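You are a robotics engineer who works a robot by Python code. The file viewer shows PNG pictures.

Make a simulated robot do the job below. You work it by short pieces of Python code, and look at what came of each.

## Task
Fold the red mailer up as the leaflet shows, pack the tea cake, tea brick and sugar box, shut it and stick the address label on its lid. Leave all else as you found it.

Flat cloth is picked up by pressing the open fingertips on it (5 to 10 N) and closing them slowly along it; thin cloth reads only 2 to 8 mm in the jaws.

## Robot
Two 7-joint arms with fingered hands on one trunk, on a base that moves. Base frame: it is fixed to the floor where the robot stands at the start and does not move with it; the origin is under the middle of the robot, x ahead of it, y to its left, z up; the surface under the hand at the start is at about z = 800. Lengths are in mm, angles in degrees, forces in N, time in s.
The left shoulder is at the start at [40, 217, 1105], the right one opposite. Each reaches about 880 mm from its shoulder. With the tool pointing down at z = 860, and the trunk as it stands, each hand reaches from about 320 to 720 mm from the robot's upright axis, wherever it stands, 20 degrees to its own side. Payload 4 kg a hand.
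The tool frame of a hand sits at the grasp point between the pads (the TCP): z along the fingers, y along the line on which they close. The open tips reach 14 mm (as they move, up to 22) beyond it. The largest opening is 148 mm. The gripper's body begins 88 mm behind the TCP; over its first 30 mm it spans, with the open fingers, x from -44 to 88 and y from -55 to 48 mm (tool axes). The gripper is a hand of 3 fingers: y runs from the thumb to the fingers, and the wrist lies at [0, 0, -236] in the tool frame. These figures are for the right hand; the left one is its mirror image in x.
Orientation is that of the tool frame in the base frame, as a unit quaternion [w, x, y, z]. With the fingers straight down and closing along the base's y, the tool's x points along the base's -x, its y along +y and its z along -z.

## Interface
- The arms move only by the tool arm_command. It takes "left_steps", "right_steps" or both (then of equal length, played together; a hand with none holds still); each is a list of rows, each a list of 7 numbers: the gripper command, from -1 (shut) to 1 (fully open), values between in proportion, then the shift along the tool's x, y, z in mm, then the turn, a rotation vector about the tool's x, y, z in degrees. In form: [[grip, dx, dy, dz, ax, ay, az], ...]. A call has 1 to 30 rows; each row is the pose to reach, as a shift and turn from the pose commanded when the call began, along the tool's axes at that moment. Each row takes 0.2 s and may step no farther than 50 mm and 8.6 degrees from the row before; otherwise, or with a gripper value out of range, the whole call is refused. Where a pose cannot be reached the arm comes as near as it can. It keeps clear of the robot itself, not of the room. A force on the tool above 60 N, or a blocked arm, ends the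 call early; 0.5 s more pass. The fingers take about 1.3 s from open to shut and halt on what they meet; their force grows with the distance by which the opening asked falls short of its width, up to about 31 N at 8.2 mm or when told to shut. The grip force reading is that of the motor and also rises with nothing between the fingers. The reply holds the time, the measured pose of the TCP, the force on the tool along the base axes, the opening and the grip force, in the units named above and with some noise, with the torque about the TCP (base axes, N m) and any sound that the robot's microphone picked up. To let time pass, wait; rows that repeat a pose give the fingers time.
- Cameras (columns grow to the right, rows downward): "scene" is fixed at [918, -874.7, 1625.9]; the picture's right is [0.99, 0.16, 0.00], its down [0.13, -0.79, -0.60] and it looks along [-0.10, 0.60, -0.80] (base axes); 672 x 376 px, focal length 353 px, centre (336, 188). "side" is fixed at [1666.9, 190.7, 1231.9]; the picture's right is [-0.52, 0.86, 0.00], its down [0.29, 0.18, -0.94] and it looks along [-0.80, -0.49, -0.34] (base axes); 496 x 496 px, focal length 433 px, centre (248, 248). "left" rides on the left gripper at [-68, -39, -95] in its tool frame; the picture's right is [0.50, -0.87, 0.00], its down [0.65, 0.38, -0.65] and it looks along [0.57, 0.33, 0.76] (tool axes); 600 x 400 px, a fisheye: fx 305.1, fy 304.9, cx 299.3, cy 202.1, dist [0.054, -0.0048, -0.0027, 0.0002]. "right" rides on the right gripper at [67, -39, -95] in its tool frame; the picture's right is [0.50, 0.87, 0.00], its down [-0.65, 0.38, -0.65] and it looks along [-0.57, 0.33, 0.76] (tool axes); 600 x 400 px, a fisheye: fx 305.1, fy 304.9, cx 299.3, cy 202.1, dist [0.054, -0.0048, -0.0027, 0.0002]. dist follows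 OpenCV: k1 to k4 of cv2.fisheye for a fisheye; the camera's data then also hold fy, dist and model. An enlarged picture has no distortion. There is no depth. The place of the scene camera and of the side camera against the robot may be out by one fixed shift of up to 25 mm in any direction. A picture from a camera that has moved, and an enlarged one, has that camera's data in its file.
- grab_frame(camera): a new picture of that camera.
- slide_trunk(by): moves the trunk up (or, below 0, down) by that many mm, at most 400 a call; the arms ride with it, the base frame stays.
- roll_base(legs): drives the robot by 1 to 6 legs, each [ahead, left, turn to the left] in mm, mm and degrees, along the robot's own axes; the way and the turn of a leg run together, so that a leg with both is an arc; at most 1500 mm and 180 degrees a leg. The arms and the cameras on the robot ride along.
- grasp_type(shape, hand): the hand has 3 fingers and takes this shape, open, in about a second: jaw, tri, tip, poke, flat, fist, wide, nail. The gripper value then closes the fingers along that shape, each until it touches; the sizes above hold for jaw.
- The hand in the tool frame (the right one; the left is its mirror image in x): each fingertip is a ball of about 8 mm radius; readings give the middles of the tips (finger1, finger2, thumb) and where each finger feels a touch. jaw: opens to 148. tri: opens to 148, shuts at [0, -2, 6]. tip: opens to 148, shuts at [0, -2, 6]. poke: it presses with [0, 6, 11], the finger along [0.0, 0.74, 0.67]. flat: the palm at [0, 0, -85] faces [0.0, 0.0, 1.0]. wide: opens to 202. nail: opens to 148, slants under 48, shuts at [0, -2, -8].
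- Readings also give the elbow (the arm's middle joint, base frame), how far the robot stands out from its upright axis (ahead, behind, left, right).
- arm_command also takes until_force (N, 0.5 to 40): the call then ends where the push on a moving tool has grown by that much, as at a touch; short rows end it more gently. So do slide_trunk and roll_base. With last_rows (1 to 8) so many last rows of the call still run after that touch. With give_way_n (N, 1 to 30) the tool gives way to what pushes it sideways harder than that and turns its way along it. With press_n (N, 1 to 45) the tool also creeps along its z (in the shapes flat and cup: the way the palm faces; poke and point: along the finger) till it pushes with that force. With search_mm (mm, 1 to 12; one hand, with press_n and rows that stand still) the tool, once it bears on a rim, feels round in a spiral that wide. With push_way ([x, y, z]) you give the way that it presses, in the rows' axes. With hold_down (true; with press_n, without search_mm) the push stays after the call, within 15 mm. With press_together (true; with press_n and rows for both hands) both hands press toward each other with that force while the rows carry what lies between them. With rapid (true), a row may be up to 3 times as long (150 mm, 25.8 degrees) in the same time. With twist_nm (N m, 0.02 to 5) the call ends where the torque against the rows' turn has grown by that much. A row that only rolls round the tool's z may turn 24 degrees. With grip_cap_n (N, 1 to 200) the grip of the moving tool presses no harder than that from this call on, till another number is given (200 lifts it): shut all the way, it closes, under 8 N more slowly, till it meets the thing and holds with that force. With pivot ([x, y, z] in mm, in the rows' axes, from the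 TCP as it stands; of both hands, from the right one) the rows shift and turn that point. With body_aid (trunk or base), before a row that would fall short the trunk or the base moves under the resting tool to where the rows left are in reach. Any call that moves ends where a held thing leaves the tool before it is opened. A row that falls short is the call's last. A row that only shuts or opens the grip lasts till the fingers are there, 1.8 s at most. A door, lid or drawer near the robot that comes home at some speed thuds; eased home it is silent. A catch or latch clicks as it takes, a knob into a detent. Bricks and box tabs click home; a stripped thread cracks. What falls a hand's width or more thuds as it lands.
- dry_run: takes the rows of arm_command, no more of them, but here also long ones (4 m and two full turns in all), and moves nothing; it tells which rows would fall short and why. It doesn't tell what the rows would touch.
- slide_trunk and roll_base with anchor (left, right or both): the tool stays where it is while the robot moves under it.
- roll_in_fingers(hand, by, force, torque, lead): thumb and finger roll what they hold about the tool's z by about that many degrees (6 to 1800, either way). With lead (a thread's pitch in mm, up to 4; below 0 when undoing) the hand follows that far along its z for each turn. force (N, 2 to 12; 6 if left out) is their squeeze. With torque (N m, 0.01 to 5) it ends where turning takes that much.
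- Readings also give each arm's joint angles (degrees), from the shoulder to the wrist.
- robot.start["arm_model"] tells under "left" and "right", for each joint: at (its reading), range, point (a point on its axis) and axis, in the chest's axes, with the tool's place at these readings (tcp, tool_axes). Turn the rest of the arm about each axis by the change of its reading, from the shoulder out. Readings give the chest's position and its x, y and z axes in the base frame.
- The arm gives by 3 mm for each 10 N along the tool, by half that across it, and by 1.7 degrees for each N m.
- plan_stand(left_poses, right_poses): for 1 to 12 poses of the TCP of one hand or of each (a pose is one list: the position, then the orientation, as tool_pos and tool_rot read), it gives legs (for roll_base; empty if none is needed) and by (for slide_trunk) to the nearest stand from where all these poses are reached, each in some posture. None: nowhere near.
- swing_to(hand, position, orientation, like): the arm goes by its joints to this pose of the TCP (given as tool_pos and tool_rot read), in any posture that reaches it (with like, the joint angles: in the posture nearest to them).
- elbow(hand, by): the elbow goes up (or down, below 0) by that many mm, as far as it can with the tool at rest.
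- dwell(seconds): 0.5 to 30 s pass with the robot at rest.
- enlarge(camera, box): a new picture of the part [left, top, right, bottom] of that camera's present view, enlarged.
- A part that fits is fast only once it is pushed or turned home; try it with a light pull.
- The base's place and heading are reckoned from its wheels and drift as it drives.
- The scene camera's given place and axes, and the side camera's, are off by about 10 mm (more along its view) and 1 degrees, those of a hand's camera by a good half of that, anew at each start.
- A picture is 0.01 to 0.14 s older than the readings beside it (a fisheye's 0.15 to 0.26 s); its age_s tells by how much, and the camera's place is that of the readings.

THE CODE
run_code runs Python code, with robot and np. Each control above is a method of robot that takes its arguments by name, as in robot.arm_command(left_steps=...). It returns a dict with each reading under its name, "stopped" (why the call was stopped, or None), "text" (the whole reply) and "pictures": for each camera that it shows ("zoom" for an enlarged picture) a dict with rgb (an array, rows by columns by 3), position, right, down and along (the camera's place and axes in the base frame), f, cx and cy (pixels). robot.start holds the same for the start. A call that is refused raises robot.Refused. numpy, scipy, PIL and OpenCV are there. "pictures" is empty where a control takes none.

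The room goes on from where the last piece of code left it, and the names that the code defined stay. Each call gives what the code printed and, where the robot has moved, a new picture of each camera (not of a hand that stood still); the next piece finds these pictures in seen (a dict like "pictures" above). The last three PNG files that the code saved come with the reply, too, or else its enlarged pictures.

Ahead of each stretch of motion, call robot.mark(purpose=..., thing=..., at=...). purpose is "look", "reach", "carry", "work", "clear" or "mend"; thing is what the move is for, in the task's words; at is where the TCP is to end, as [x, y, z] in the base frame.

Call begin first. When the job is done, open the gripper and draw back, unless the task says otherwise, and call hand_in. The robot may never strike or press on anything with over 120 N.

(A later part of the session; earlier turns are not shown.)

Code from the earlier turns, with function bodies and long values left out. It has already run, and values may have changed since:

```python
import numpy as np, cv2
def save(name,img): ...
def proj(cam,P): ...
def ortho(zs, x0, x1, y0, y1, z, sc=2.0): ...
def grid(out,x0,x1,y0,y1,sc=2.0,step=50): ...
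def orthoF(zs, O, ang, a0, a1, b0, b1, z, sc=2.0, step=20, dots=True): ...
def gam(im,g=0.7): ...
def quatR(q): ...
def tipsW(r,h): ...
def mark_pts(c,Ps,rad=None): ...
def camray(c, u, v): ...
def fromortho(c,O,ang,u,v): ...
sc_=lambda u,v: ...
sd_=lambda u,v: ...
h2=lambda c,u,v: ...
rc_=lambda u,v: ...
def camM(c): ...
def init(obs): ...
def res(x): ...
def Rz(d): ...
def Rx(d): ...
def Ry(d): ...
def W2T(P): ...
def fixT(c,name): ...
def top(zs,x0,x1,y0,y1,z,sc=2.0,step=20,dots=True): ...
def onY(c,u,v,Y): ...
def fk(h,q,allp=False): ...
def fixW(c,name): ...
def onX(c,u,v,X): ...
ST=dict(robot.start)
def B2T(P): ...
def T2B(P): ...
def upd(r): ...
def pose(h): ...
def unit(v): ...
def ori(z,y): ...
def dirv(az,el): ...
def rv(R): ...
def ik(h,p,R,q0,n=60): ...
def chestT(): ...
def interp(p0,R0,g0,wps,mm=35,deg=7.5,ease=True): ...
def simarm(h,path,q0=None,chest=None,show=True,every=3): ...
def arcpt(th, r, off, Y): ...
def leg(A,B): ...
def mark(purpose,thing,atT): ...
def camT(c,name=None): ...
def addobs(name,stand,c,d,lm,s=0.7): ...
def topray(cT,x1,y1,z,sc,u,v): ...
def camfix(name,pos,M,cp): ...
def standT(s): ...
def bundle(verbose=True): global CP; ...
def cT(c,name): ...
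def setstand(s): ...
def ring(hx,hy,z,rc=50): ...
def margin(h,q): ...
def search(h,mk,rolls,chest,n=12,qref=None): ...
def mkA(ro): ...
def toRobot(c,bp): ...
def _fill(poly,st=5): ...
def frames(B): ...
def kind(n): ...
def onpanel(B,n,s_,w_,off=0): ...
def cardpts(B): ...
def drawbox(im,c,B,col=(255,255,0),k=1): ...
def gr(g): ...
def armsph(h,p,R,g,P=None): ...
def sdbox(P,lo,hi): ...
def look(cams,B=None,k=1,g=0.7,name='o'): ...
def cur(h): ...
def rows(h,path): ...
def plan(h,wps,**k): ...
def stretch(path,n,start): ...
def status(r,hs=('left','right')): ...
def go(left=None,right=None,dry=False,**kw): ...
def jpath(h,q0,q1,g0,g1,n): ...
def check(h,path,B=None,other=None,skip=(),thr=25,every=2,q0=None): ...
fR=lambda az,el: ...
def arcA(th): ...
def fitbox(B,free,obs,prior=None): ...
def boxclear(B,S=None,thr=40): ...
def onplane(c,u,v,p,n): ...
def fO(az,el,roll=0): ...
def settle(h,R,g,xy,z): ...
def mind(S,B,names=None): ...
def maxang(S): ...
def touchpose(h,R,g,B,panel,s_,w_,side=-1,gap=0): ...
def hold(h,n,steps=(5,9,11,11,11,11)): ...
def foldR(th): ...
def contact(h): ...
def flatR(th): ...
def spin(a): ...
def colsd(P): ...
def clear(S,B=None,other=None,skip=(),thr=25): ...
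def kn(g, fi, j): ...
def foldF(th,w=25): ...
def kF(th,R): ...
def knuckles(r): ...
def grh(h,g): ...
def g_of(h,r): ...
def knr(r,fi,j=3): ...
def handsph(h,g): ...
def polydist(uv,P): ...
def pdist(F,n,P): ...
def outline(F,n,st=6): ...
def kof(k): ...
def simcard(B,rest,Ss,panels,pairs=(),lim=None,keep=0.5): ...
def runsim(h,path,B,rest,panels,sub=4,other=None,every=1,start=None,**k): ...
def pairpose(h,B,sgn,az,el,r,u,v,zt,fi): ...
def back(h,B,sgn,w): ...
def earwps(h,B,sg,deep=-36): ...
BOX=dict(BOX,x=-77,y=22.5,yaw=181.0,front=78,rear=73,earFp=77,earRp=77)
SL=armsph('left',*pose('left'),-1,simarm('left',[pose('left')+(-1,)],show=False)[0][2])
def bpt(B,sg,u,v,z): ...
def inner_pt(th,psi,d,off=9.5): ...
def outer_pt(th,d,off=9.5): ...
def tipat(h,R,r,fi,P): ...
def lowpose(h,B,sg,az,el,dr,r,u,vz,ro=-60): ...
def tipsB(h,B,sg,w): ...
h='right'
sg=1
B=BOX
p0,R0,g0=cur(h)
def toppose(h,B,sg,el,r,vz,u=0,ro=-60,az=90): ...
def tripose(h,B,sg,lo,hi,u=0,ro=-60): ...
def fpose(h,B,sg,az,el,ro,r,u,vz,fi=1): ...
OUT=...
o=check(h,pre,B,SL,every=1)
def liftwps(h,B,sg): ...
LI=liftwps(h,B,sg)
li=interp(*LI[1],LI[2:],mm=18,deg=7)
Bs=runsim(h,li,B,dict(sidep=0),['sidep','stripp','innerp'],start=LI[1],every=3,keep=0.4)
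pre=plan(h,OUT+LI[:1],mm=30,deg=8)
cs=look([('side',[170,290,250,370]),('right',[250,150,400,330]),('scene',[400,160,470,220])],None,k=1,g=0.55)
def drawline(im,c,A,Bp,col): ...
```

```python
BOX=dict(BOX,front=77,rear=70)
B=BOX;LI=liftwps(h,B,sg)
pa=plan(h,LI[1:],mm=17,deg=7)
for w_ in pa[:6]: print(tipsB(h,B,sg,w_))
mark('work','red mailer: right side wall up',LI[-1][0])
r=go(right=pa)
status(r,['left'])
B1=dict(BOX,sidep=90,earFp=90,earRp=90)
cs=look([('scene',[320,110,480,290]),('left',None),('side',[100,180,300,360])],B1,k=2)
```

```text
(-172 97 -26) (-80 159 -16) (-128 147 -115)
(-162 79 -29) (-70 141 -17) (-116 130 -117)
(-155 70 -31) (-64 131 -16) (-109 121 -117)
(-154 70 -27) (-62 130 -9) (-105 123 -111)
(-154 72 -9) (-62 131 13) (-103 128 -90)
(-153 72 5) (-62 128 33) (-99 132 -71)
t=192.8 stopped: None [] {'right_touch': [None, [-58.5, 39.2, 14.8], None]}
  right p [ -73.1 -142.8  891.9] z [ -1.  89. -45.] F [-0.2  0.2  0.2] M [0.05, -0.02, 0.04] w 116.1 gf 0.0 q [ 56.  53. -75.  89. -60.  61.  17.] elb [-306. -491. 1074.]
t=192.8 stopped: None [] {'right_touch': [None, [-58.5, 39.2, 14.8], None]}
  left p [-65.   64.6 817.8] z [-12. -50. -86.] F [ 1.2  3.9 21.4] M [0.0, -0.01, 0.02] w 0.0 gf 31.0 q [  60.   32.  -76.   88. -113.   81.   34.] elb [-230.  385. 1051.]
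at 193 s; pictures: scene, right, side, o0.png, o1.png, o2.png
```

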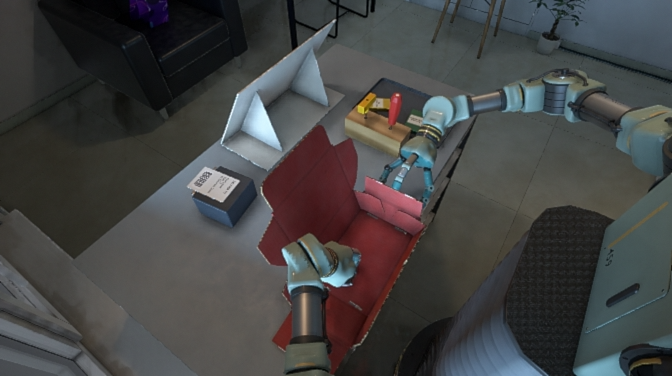

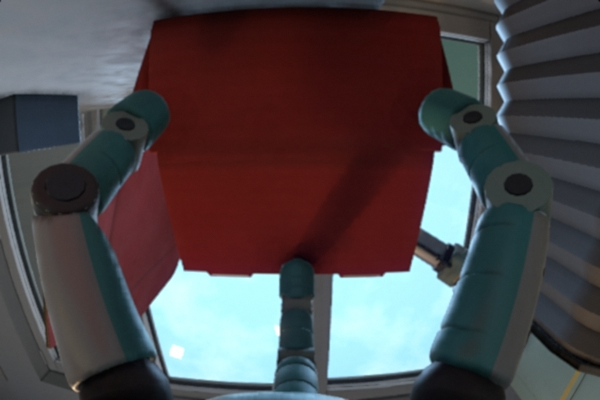

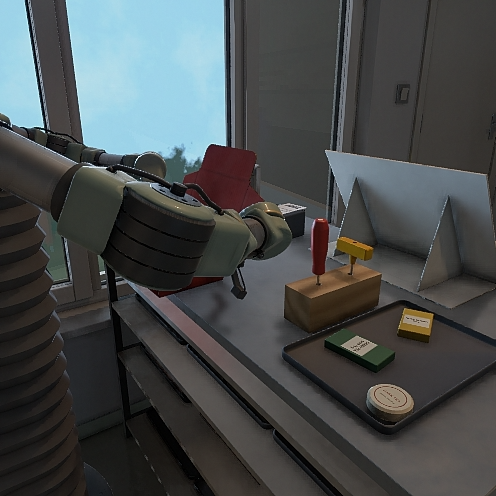

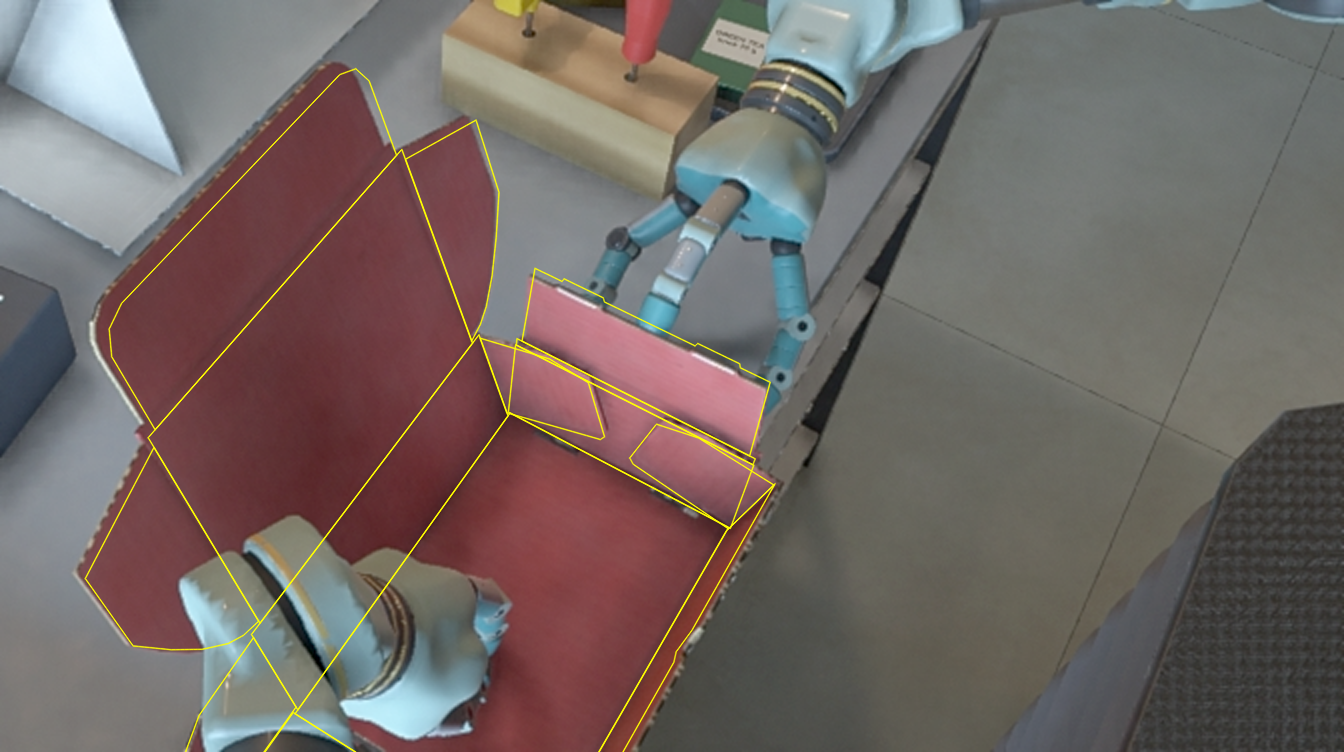

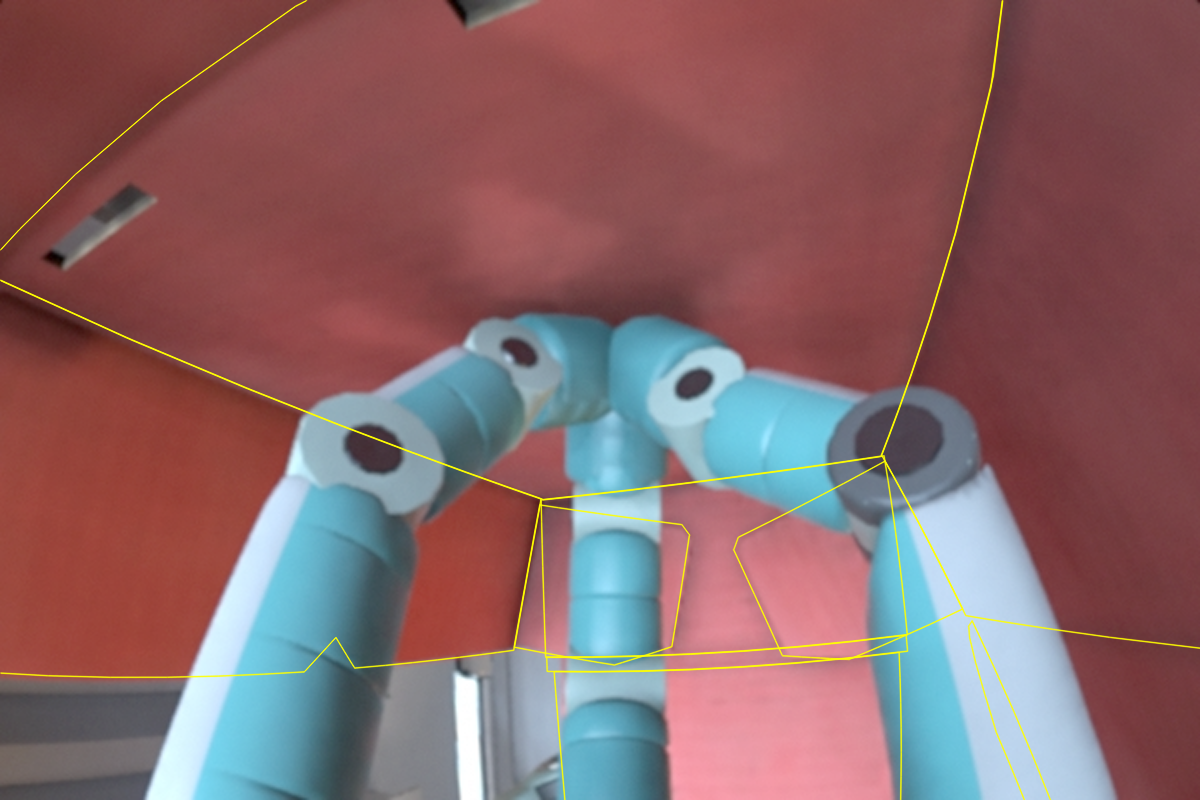

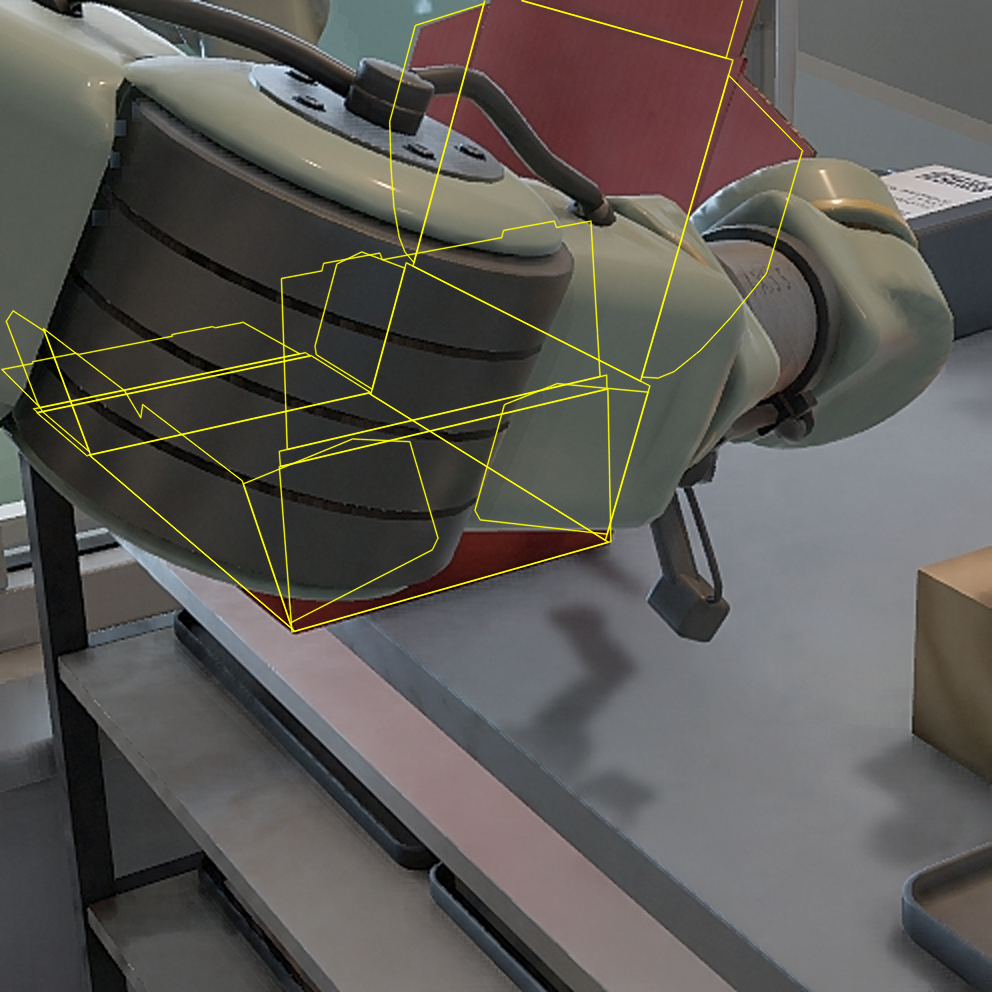

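```python
rc=cT(seen['right'],'right')
obs=[(rc,153,21,'sidep',0,-79.5,-1.5),(rc,437,17,'sidep',0,79.5,-1.5),(rc,142,151,'stripp',6.7,-79),(rc,441,150,'stripp',6.7,79),(rc,184,269,'innerp',72.5,-72.5),(rc,410,270,'innerp',72.5,72.5),(cs[0],530/2,277/2,'innerp',72.5,-72.5),(cs[0],767/2,388/2,'innerp',72.5,72.5)]
B2=fitbox(B1,['x','y','yaw','sidep','s2p'],obs)
cs=look([('right',None)],B2,k=2,g=0.5)
```

```text
{'x': np.float64(-75.9), 'y': np.float64(26.6), 'yaw': np.float64(181.5), 'sidep': np.float64(73.0), 's2p': np.float64(33.0)} res [3.1 3.  5.9 6.9 1.7 1.7 1.9 2.4]
at 193 s; pictures: o0.png
```

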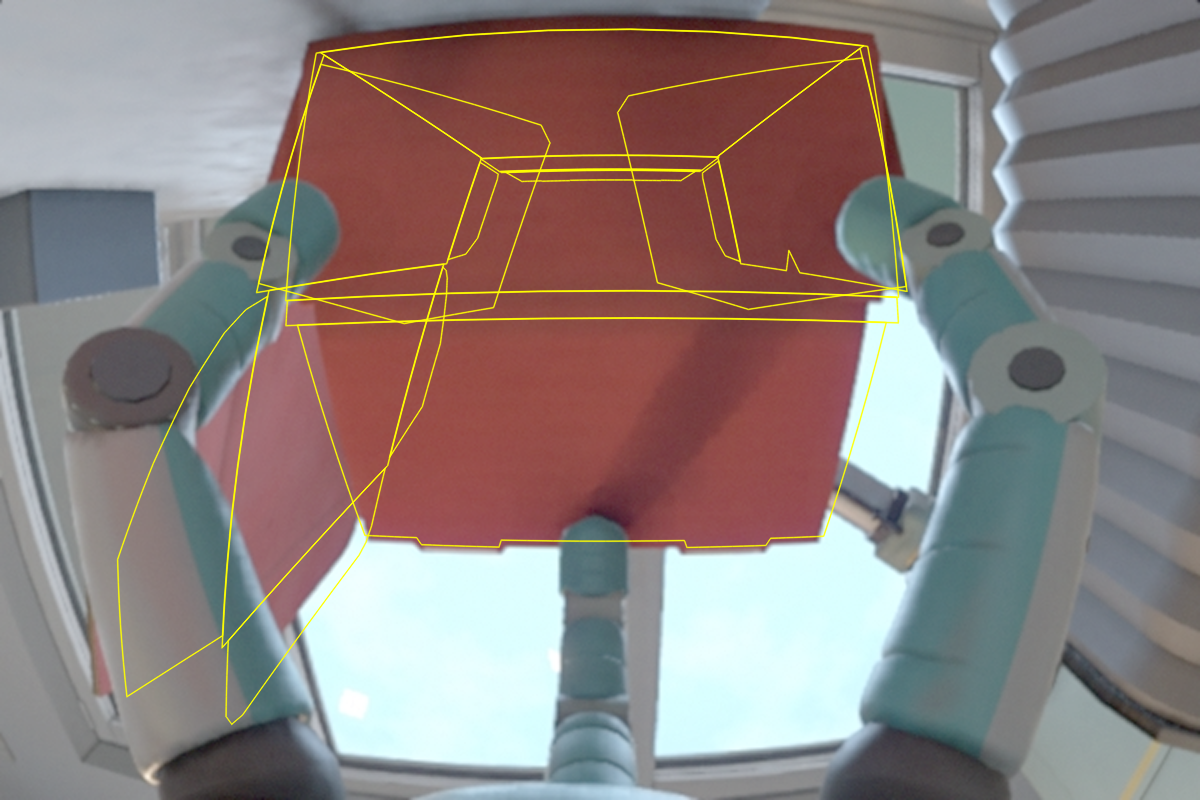

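```python
obs=[(rc,154,21,'sidep',0,-79.5,-1.5),(rc,437,17,'sidep',0,79.5,-1.5),(rc,158,152,'innerp',0,-75.5,-1.5),(rc,433.5,151,'innerp',0,75.5,-1.5),(rc,184,269.5,'innerp',72.5,-72.5,-1.5),(rc,409,270.5,'innerp',72.5,72.5,-1.5)]
B2=fitbox(B1,['x','y','yaw','sidep','s2p'],obs)
cs=look([('right',None),('scene',[340,150,450,250])],B2,k=2,g=0.5)
```

```text
{'x': np.float64(-76.3), 'y': np.float64(25.6), 'yaw': np.float64(181.8), 'sidep': np.float64(81.1), 's2p': np.float64(20.8)} res [2.6 2.5 7.2 7.  0.7 0.5]
at 193 s; pictures: o0.png, o1.png
```

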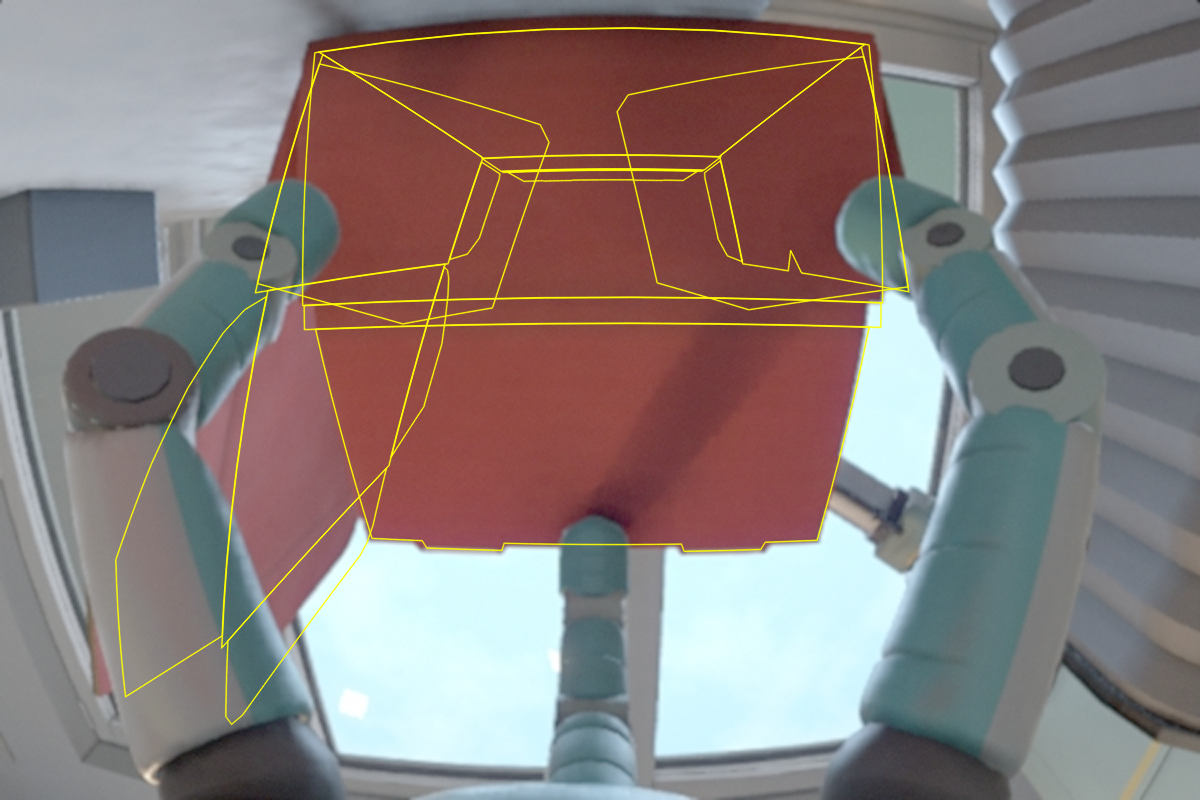

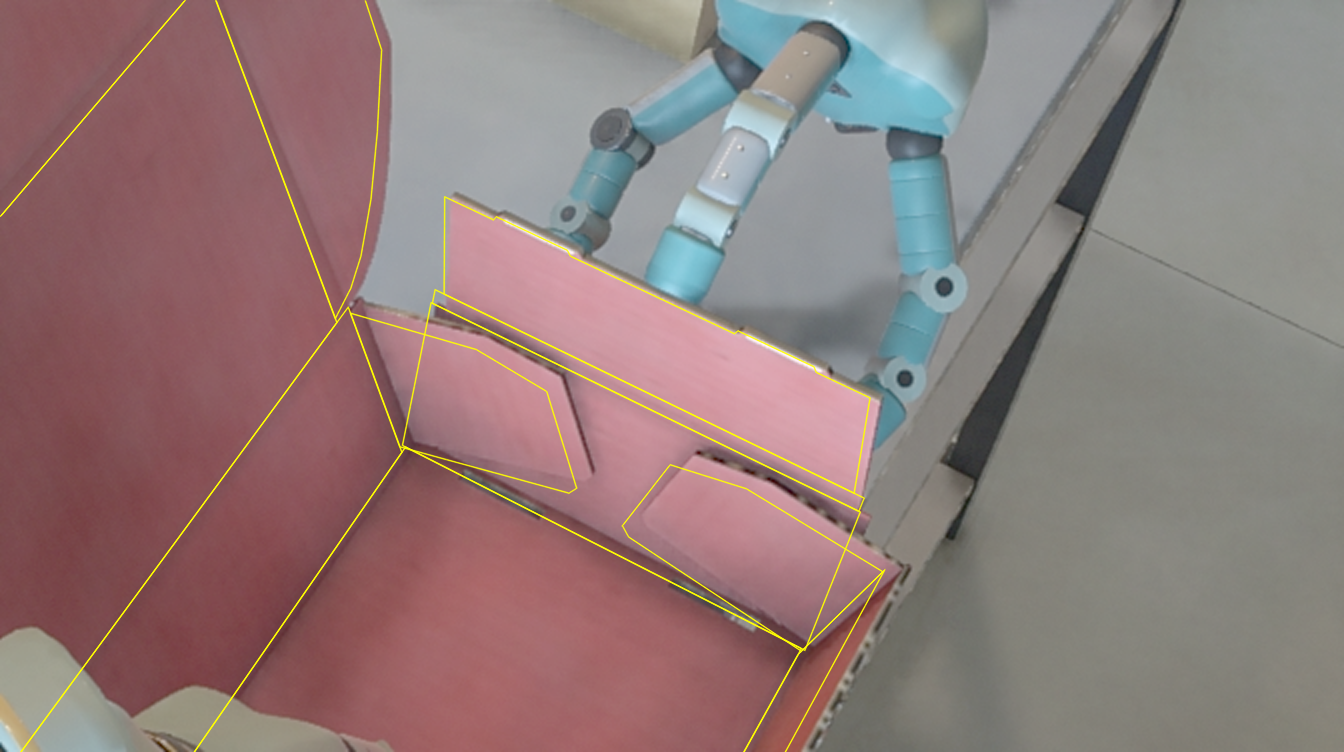

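```python
BOX=dict(BOX,x=-76.6,y=23.5,yaw=181.3);B=BOX
def rollwps(h,B,sg):
    return [toppose(h,B,sg,-27,66,inner_pt(90,20,62)),toppose(h,B,sg,-31,66,inner_pt(90,45,59))]+[tripose(h,B,sg,outer_pt(90,dl),inner_pt(90,psi,d)) for psi,d,dl in[(70,56,40),(95,52,38),(120,48,38),(140,46,38),(160,44,36),(178,42,35)]]
RO=rollwps(h,B,sg)
pa=plan(h,RO[:2],mm=12,deg=5,ease=False)+stretch(RO[2:4],8,RO[1])
for w_ in pa: print(tipsB(h,B,sg,w_),round(grh(h,w_[2])))
mark('work','red mailer: roll right inner panel over',RO[3][0])
r=go(right=pa)
status(r,['left']);print(ST['right_fingertips'])
B1=dict(BOX,sidep=90,s1p=47,s2p=47,earFp=90,earRp=90,front=85,rear=82)
cs=look([('scene',[330,130,460,260]),('left',None),('right',None)],B1,k=2)
```

```text
(-58 43 57) (-0 -2 145) (57 44 57) 66
(-57 32 55) (-0 -13 143) (57 32 55) 66
(-57 22 51) (0 -26 138) (57 22 51) 66
(-57 13 45) (-0 -38 130) (57 13 45) 66
(-56 13 44) (-0 -42 124) (56 13 44) 65
(-55 12 42) (-0 -46 119) (55 12 42) 64
(-55 11 41) (-0 -50 114) (55 11 41) 63
(-54 9 40) (-0 -53 109) (54 9 40) 62
(-52 10 40) (0 -55 102) (52 10 40) 60
(-50 10 39) (0 -56 96) (50 10 39) 58
(-49 10 39) (0 -57 90) (49 10 39) 56
(-47 9 38) (0 -58 84) (47 10 38) 54
t=195.7 stopped: None [] {'right_touch': [None, [-55.8, 33.5, 12.6], None]}
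  right p [-74.3 -87.5 865.3] z [ -1.  59. -81.] F [-0.6 -3.5  7.5] M [0.6, 0.03, 0.03] w 98.8 gf 0.0 q [ 75.  43. -96. 100. -94.  55.  61.] elb [-233. -444. 1130.]
t=195.7 stopped: None [] {'right_touch': [None, [-55.8, 33.5, 12.6], None]}
  left p [-65.1  64.5 817.8] z [-12. -50. -86.] F [ 1.5  3.9 21.9] M [-0.03, -0.01, 0.03] w 0.0 gf 31.1 q [  60.   32.  -76.   87. -113.   81.   34.] elb [-230.  385. 1051.]
[[47.4, 27.5, 6.4], [-53.7, 31.2, 5.4], [0.5, -56.8, 5.6]]
at 196 s; pictures: scene, right, side, o0.png, o1.png, o2.png
```

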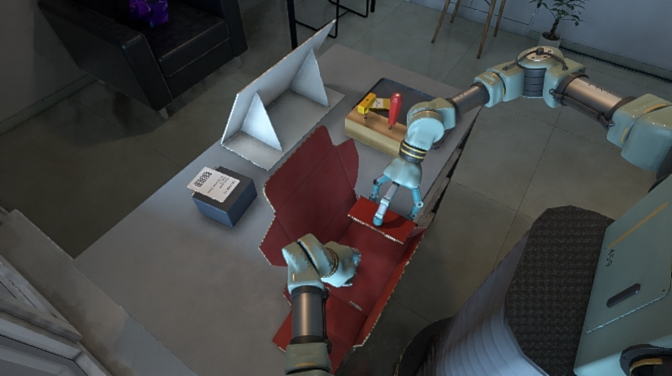

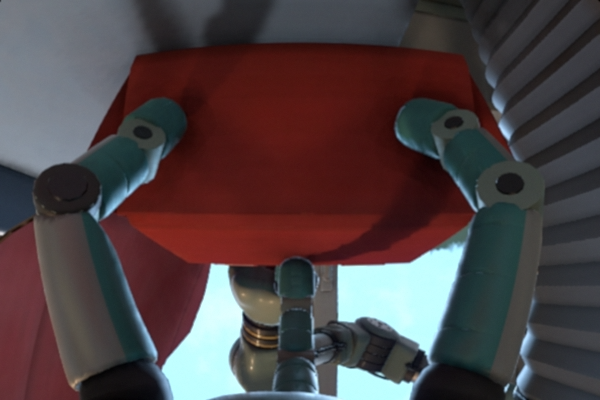

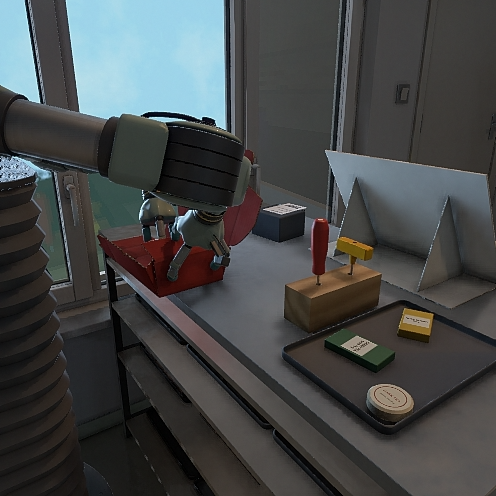

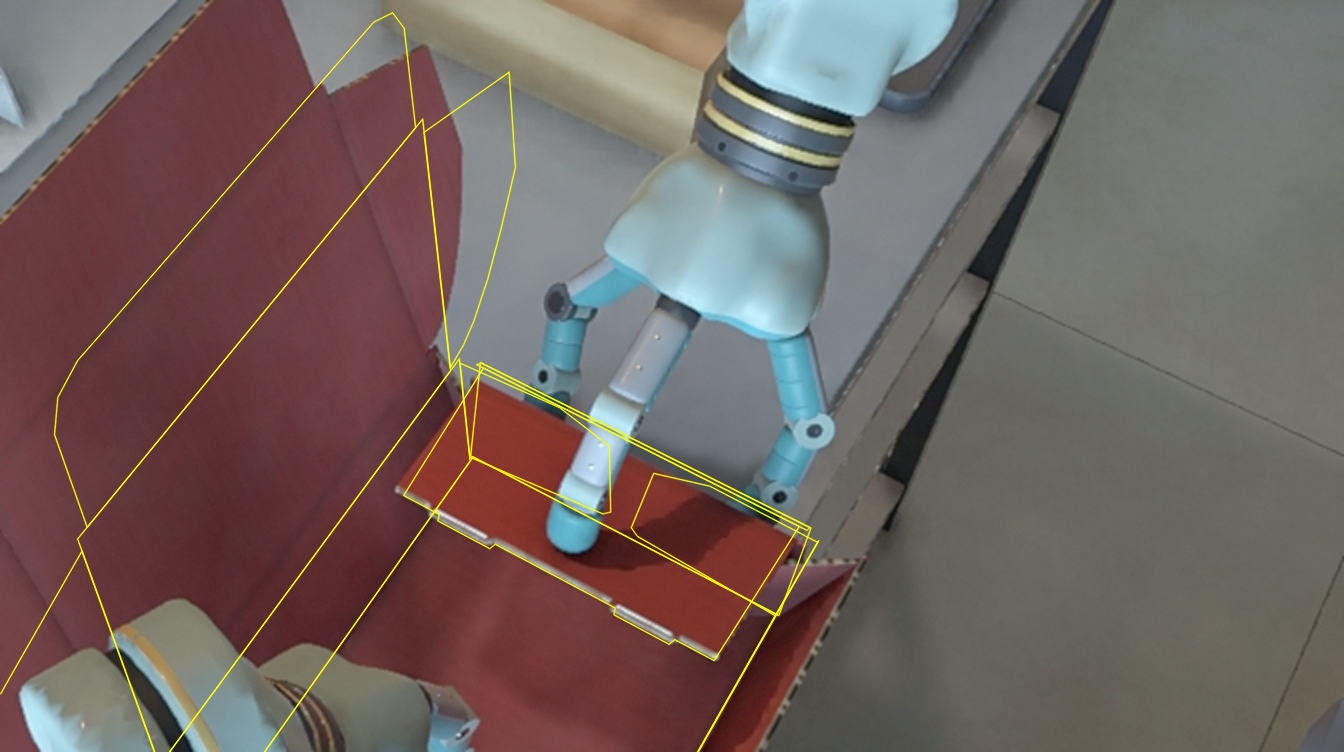

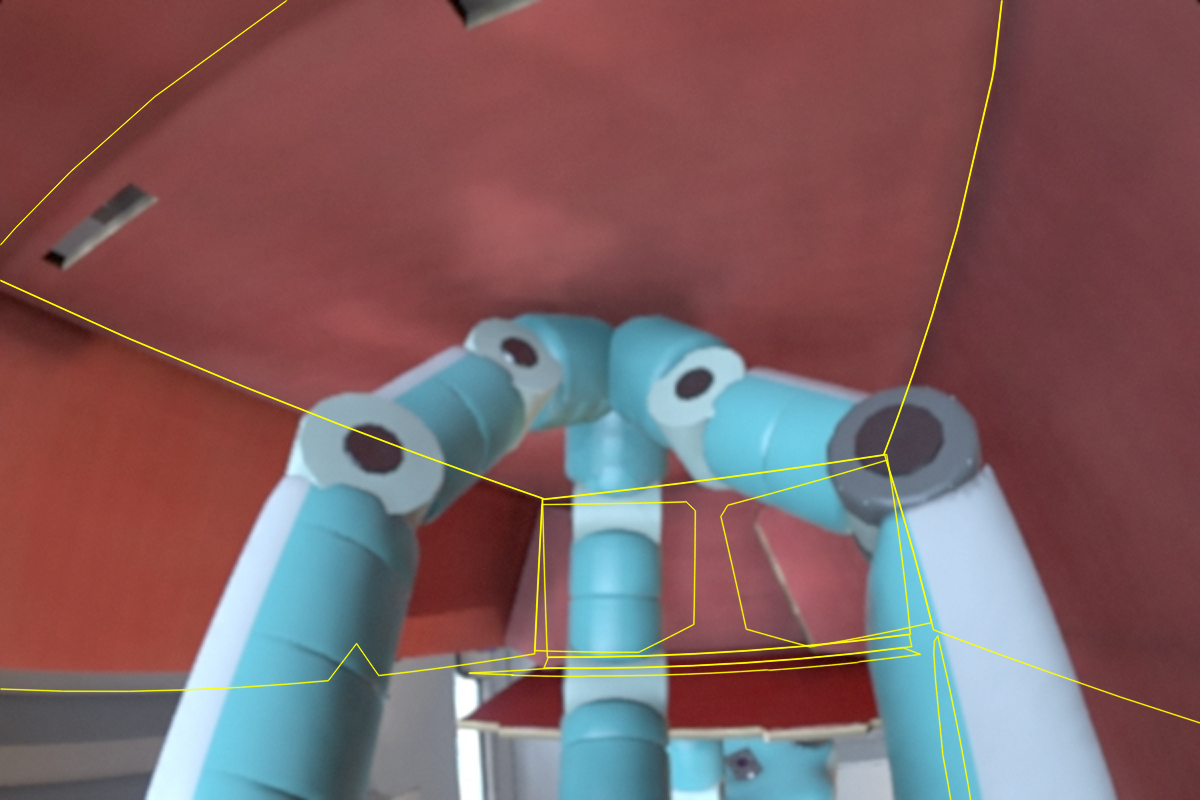

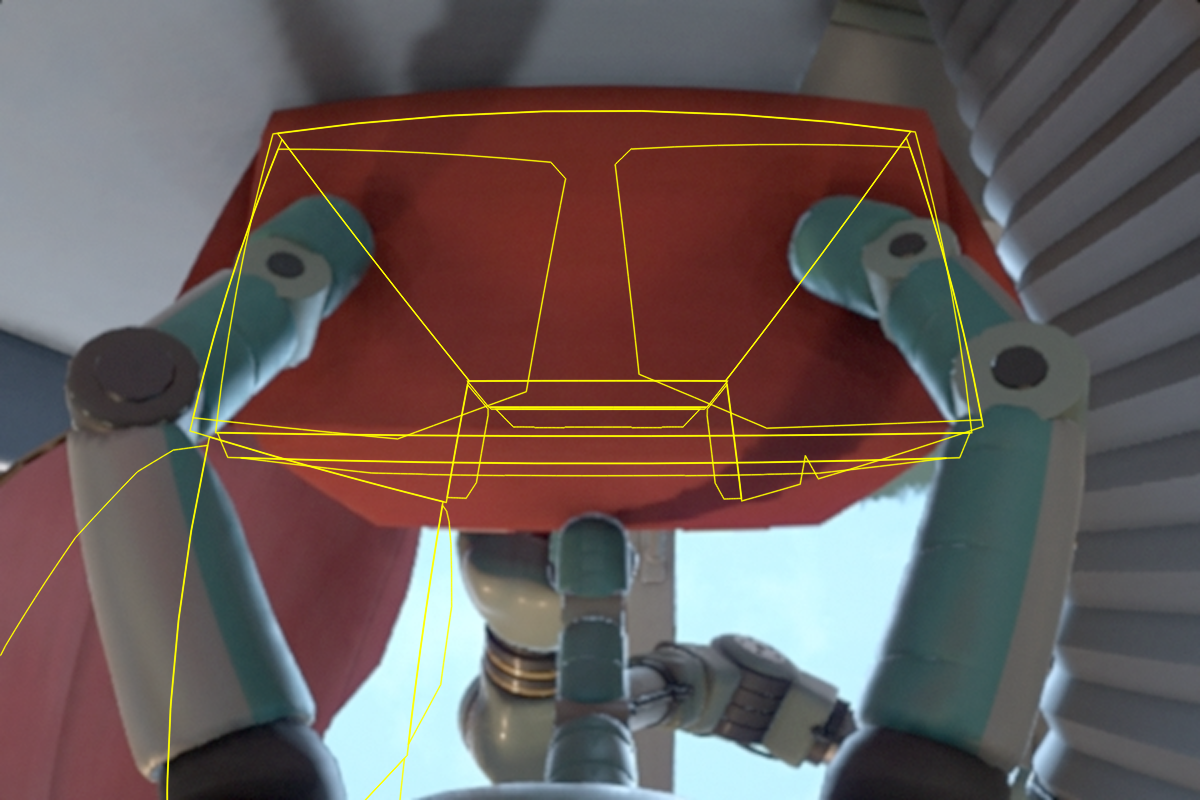

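```python
cs=look([('scene',[350,175,440,255]),('left',[200,230,480,390]),('side',[130,200,250,320])],None,k=2,g=0.5)
```

```text
at 196 s; pictures: o0.png, o1.png, o2.png
```

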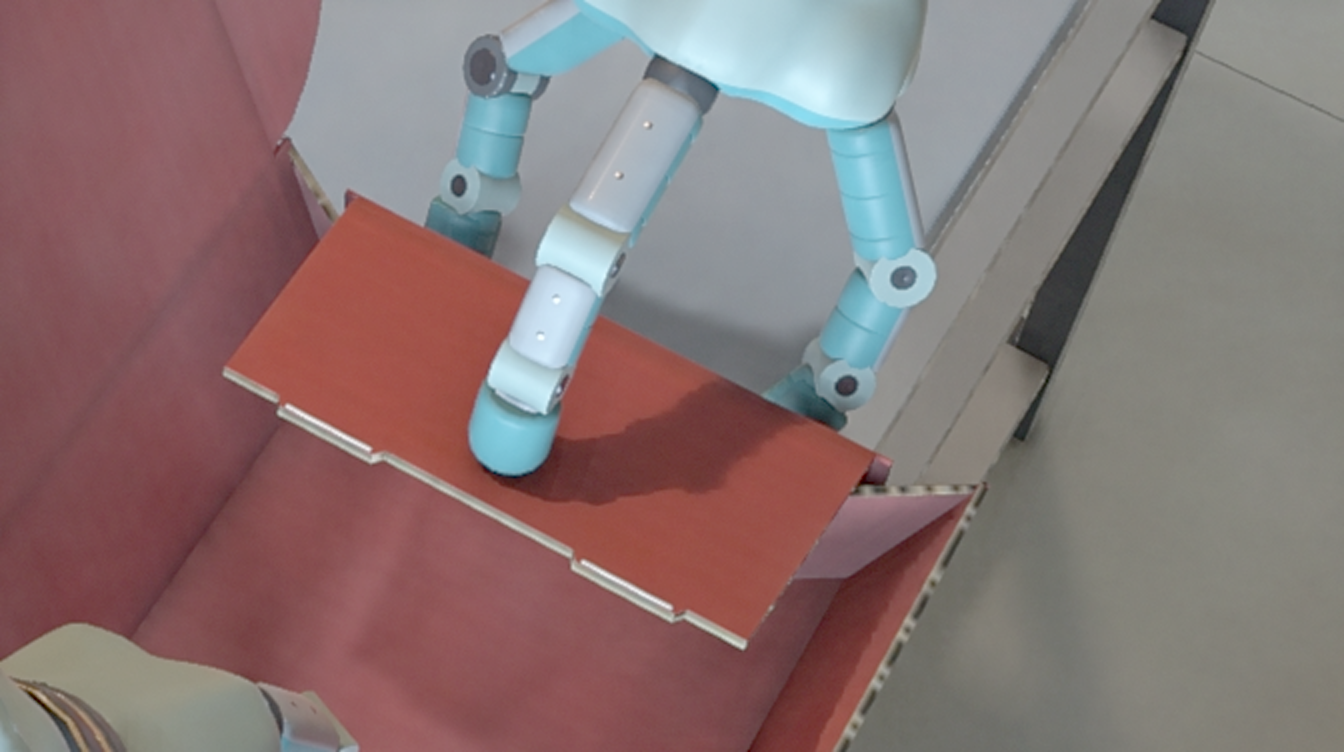

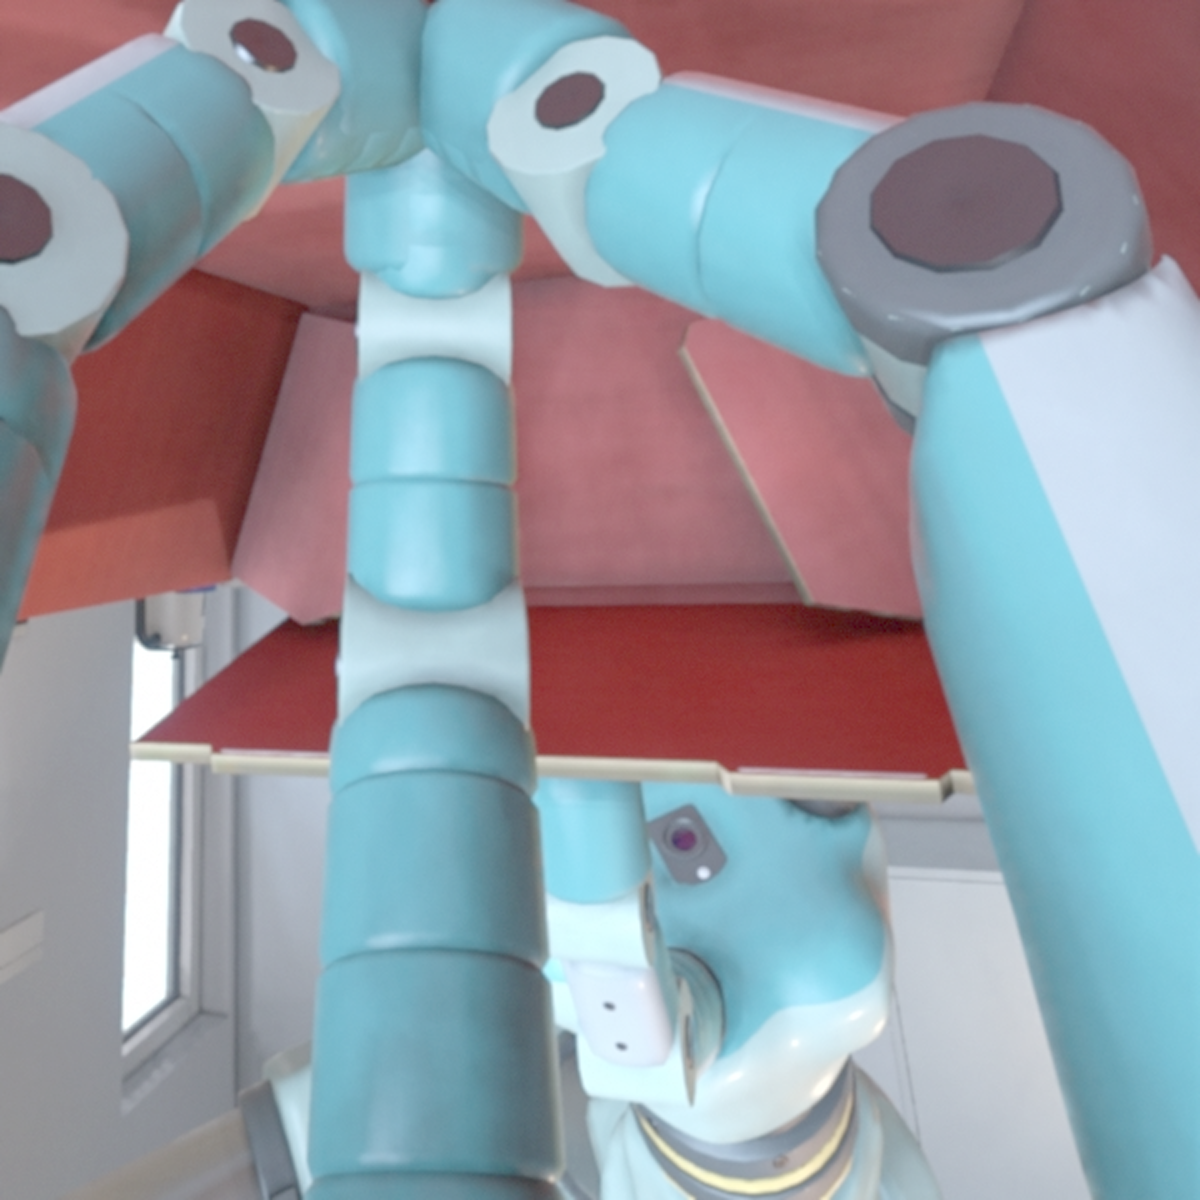

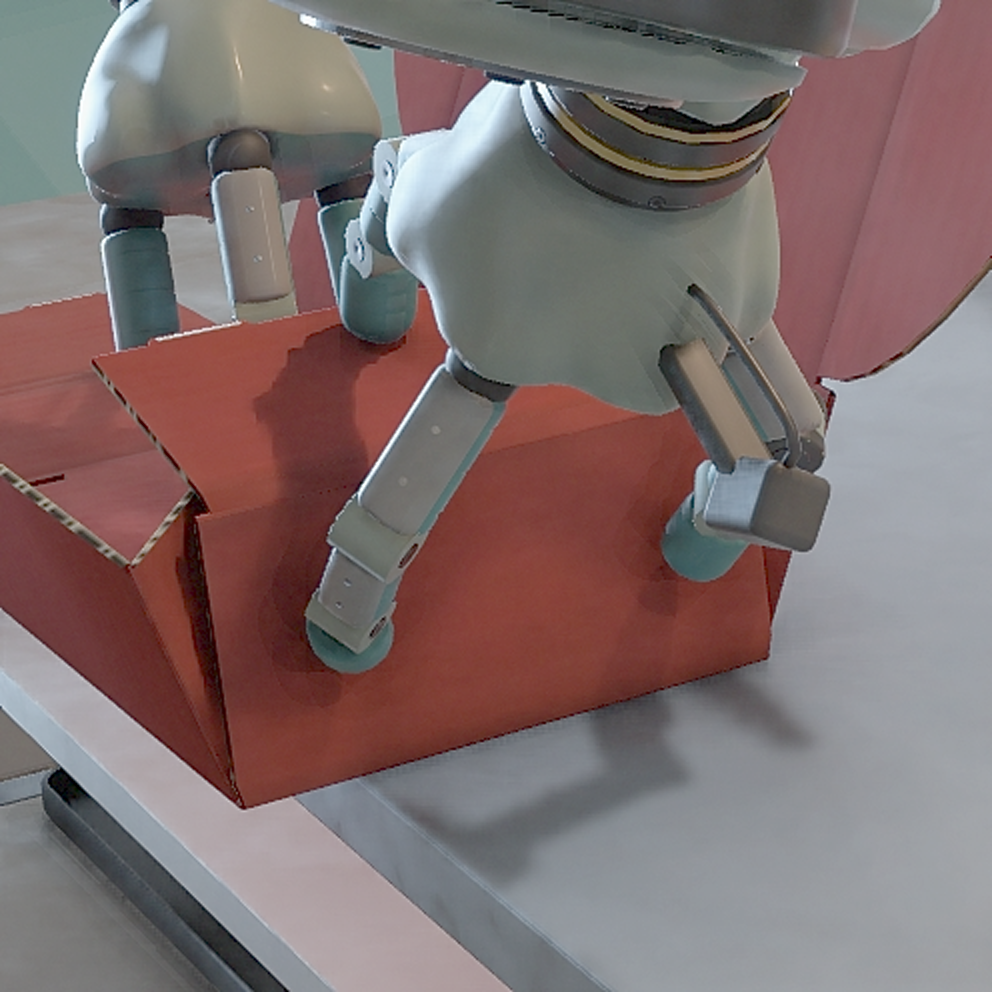

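```python
a_,b_,c_=cs
obs=[(a_,224/2,372/2,'innerp',72.5,-72.5),(a_,745/2,646/2,'innerp',72.5,72.5),(a_,352/2,192/2,'sidep',75,-79.5),(a_,890/2,462/2,'sidep',75,79.5),(a_,982/2,486/2,'front',73.5,119),(a_,285/2,143/2,'rear',75,119),
(b_,132/2,750/2,'innerp',72.5,72.5),(b_,232/2,580/2,'earFp',0,72),(b_,303/2,314/2,'earFp',0,3),(b_,683/2,350/2,'earRp',74,7),(b_,808/2,603/2,'earRp',74,56),
(c_,243/2,806/2,'sidep',0,79.5,-1.5),(c_,770/2,657/2,'sidep',0,-79.5,-1.5),(c_,197/2,516/2,'sidep',75,79.5),(c_,131/2,566/2,'front',73.5,119),(c_,832/2,392/2,'rear',75,119),(c_,93/2,362/2,'innerp',72.5,72.5)]
B2=fitbox(dict(B1,s1p=40,s2p=40,front=70,rear=70,earFp=125,earRp=125),['x','y','yaw','sidep','s2p','s1p','front','rear','earRp'],obs)
for e in (115,125,135):
    print(e,proj(a_,onpanel(dict(B2,earFp=e),'earFp',30,70))*2,proj(b_,onpanel(dict(B2,earFp=e),'earFp',30,70))*2)
cs=look([('scene',[350,175,440,255]),('left',[200,230,480,390]),('side',[130,200,250,320])],dict(B2,earFp=125),k=2,g=0.5)
```

```text
{'x': np.float64(-78.9), 'y': np.float64(20.9), 'yaw': np.float64(181.6), 'sidep': np.float64(98.5), 's2p': np.float64(23.3), 's1p': np.float64(47.1), 'front': np.float64(72.0), 'rear': np.float64(69.6), 'earRp': np.float64(128.5)} res [0.7 0.8 1.2 0.5 1.6 1.  1.9 2.5 1.6 1.4 0.7 0.9 0.6 1.4 0.7 0.9 0.4]
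115 [862.  461.7] [297.4 601.9]
125 [863.  480.8] [279.4 600.3]
135 [867.2 500.2] [259.4 597.4]
at 196 s; pictures: o0.png, o1.png, o2.png
```

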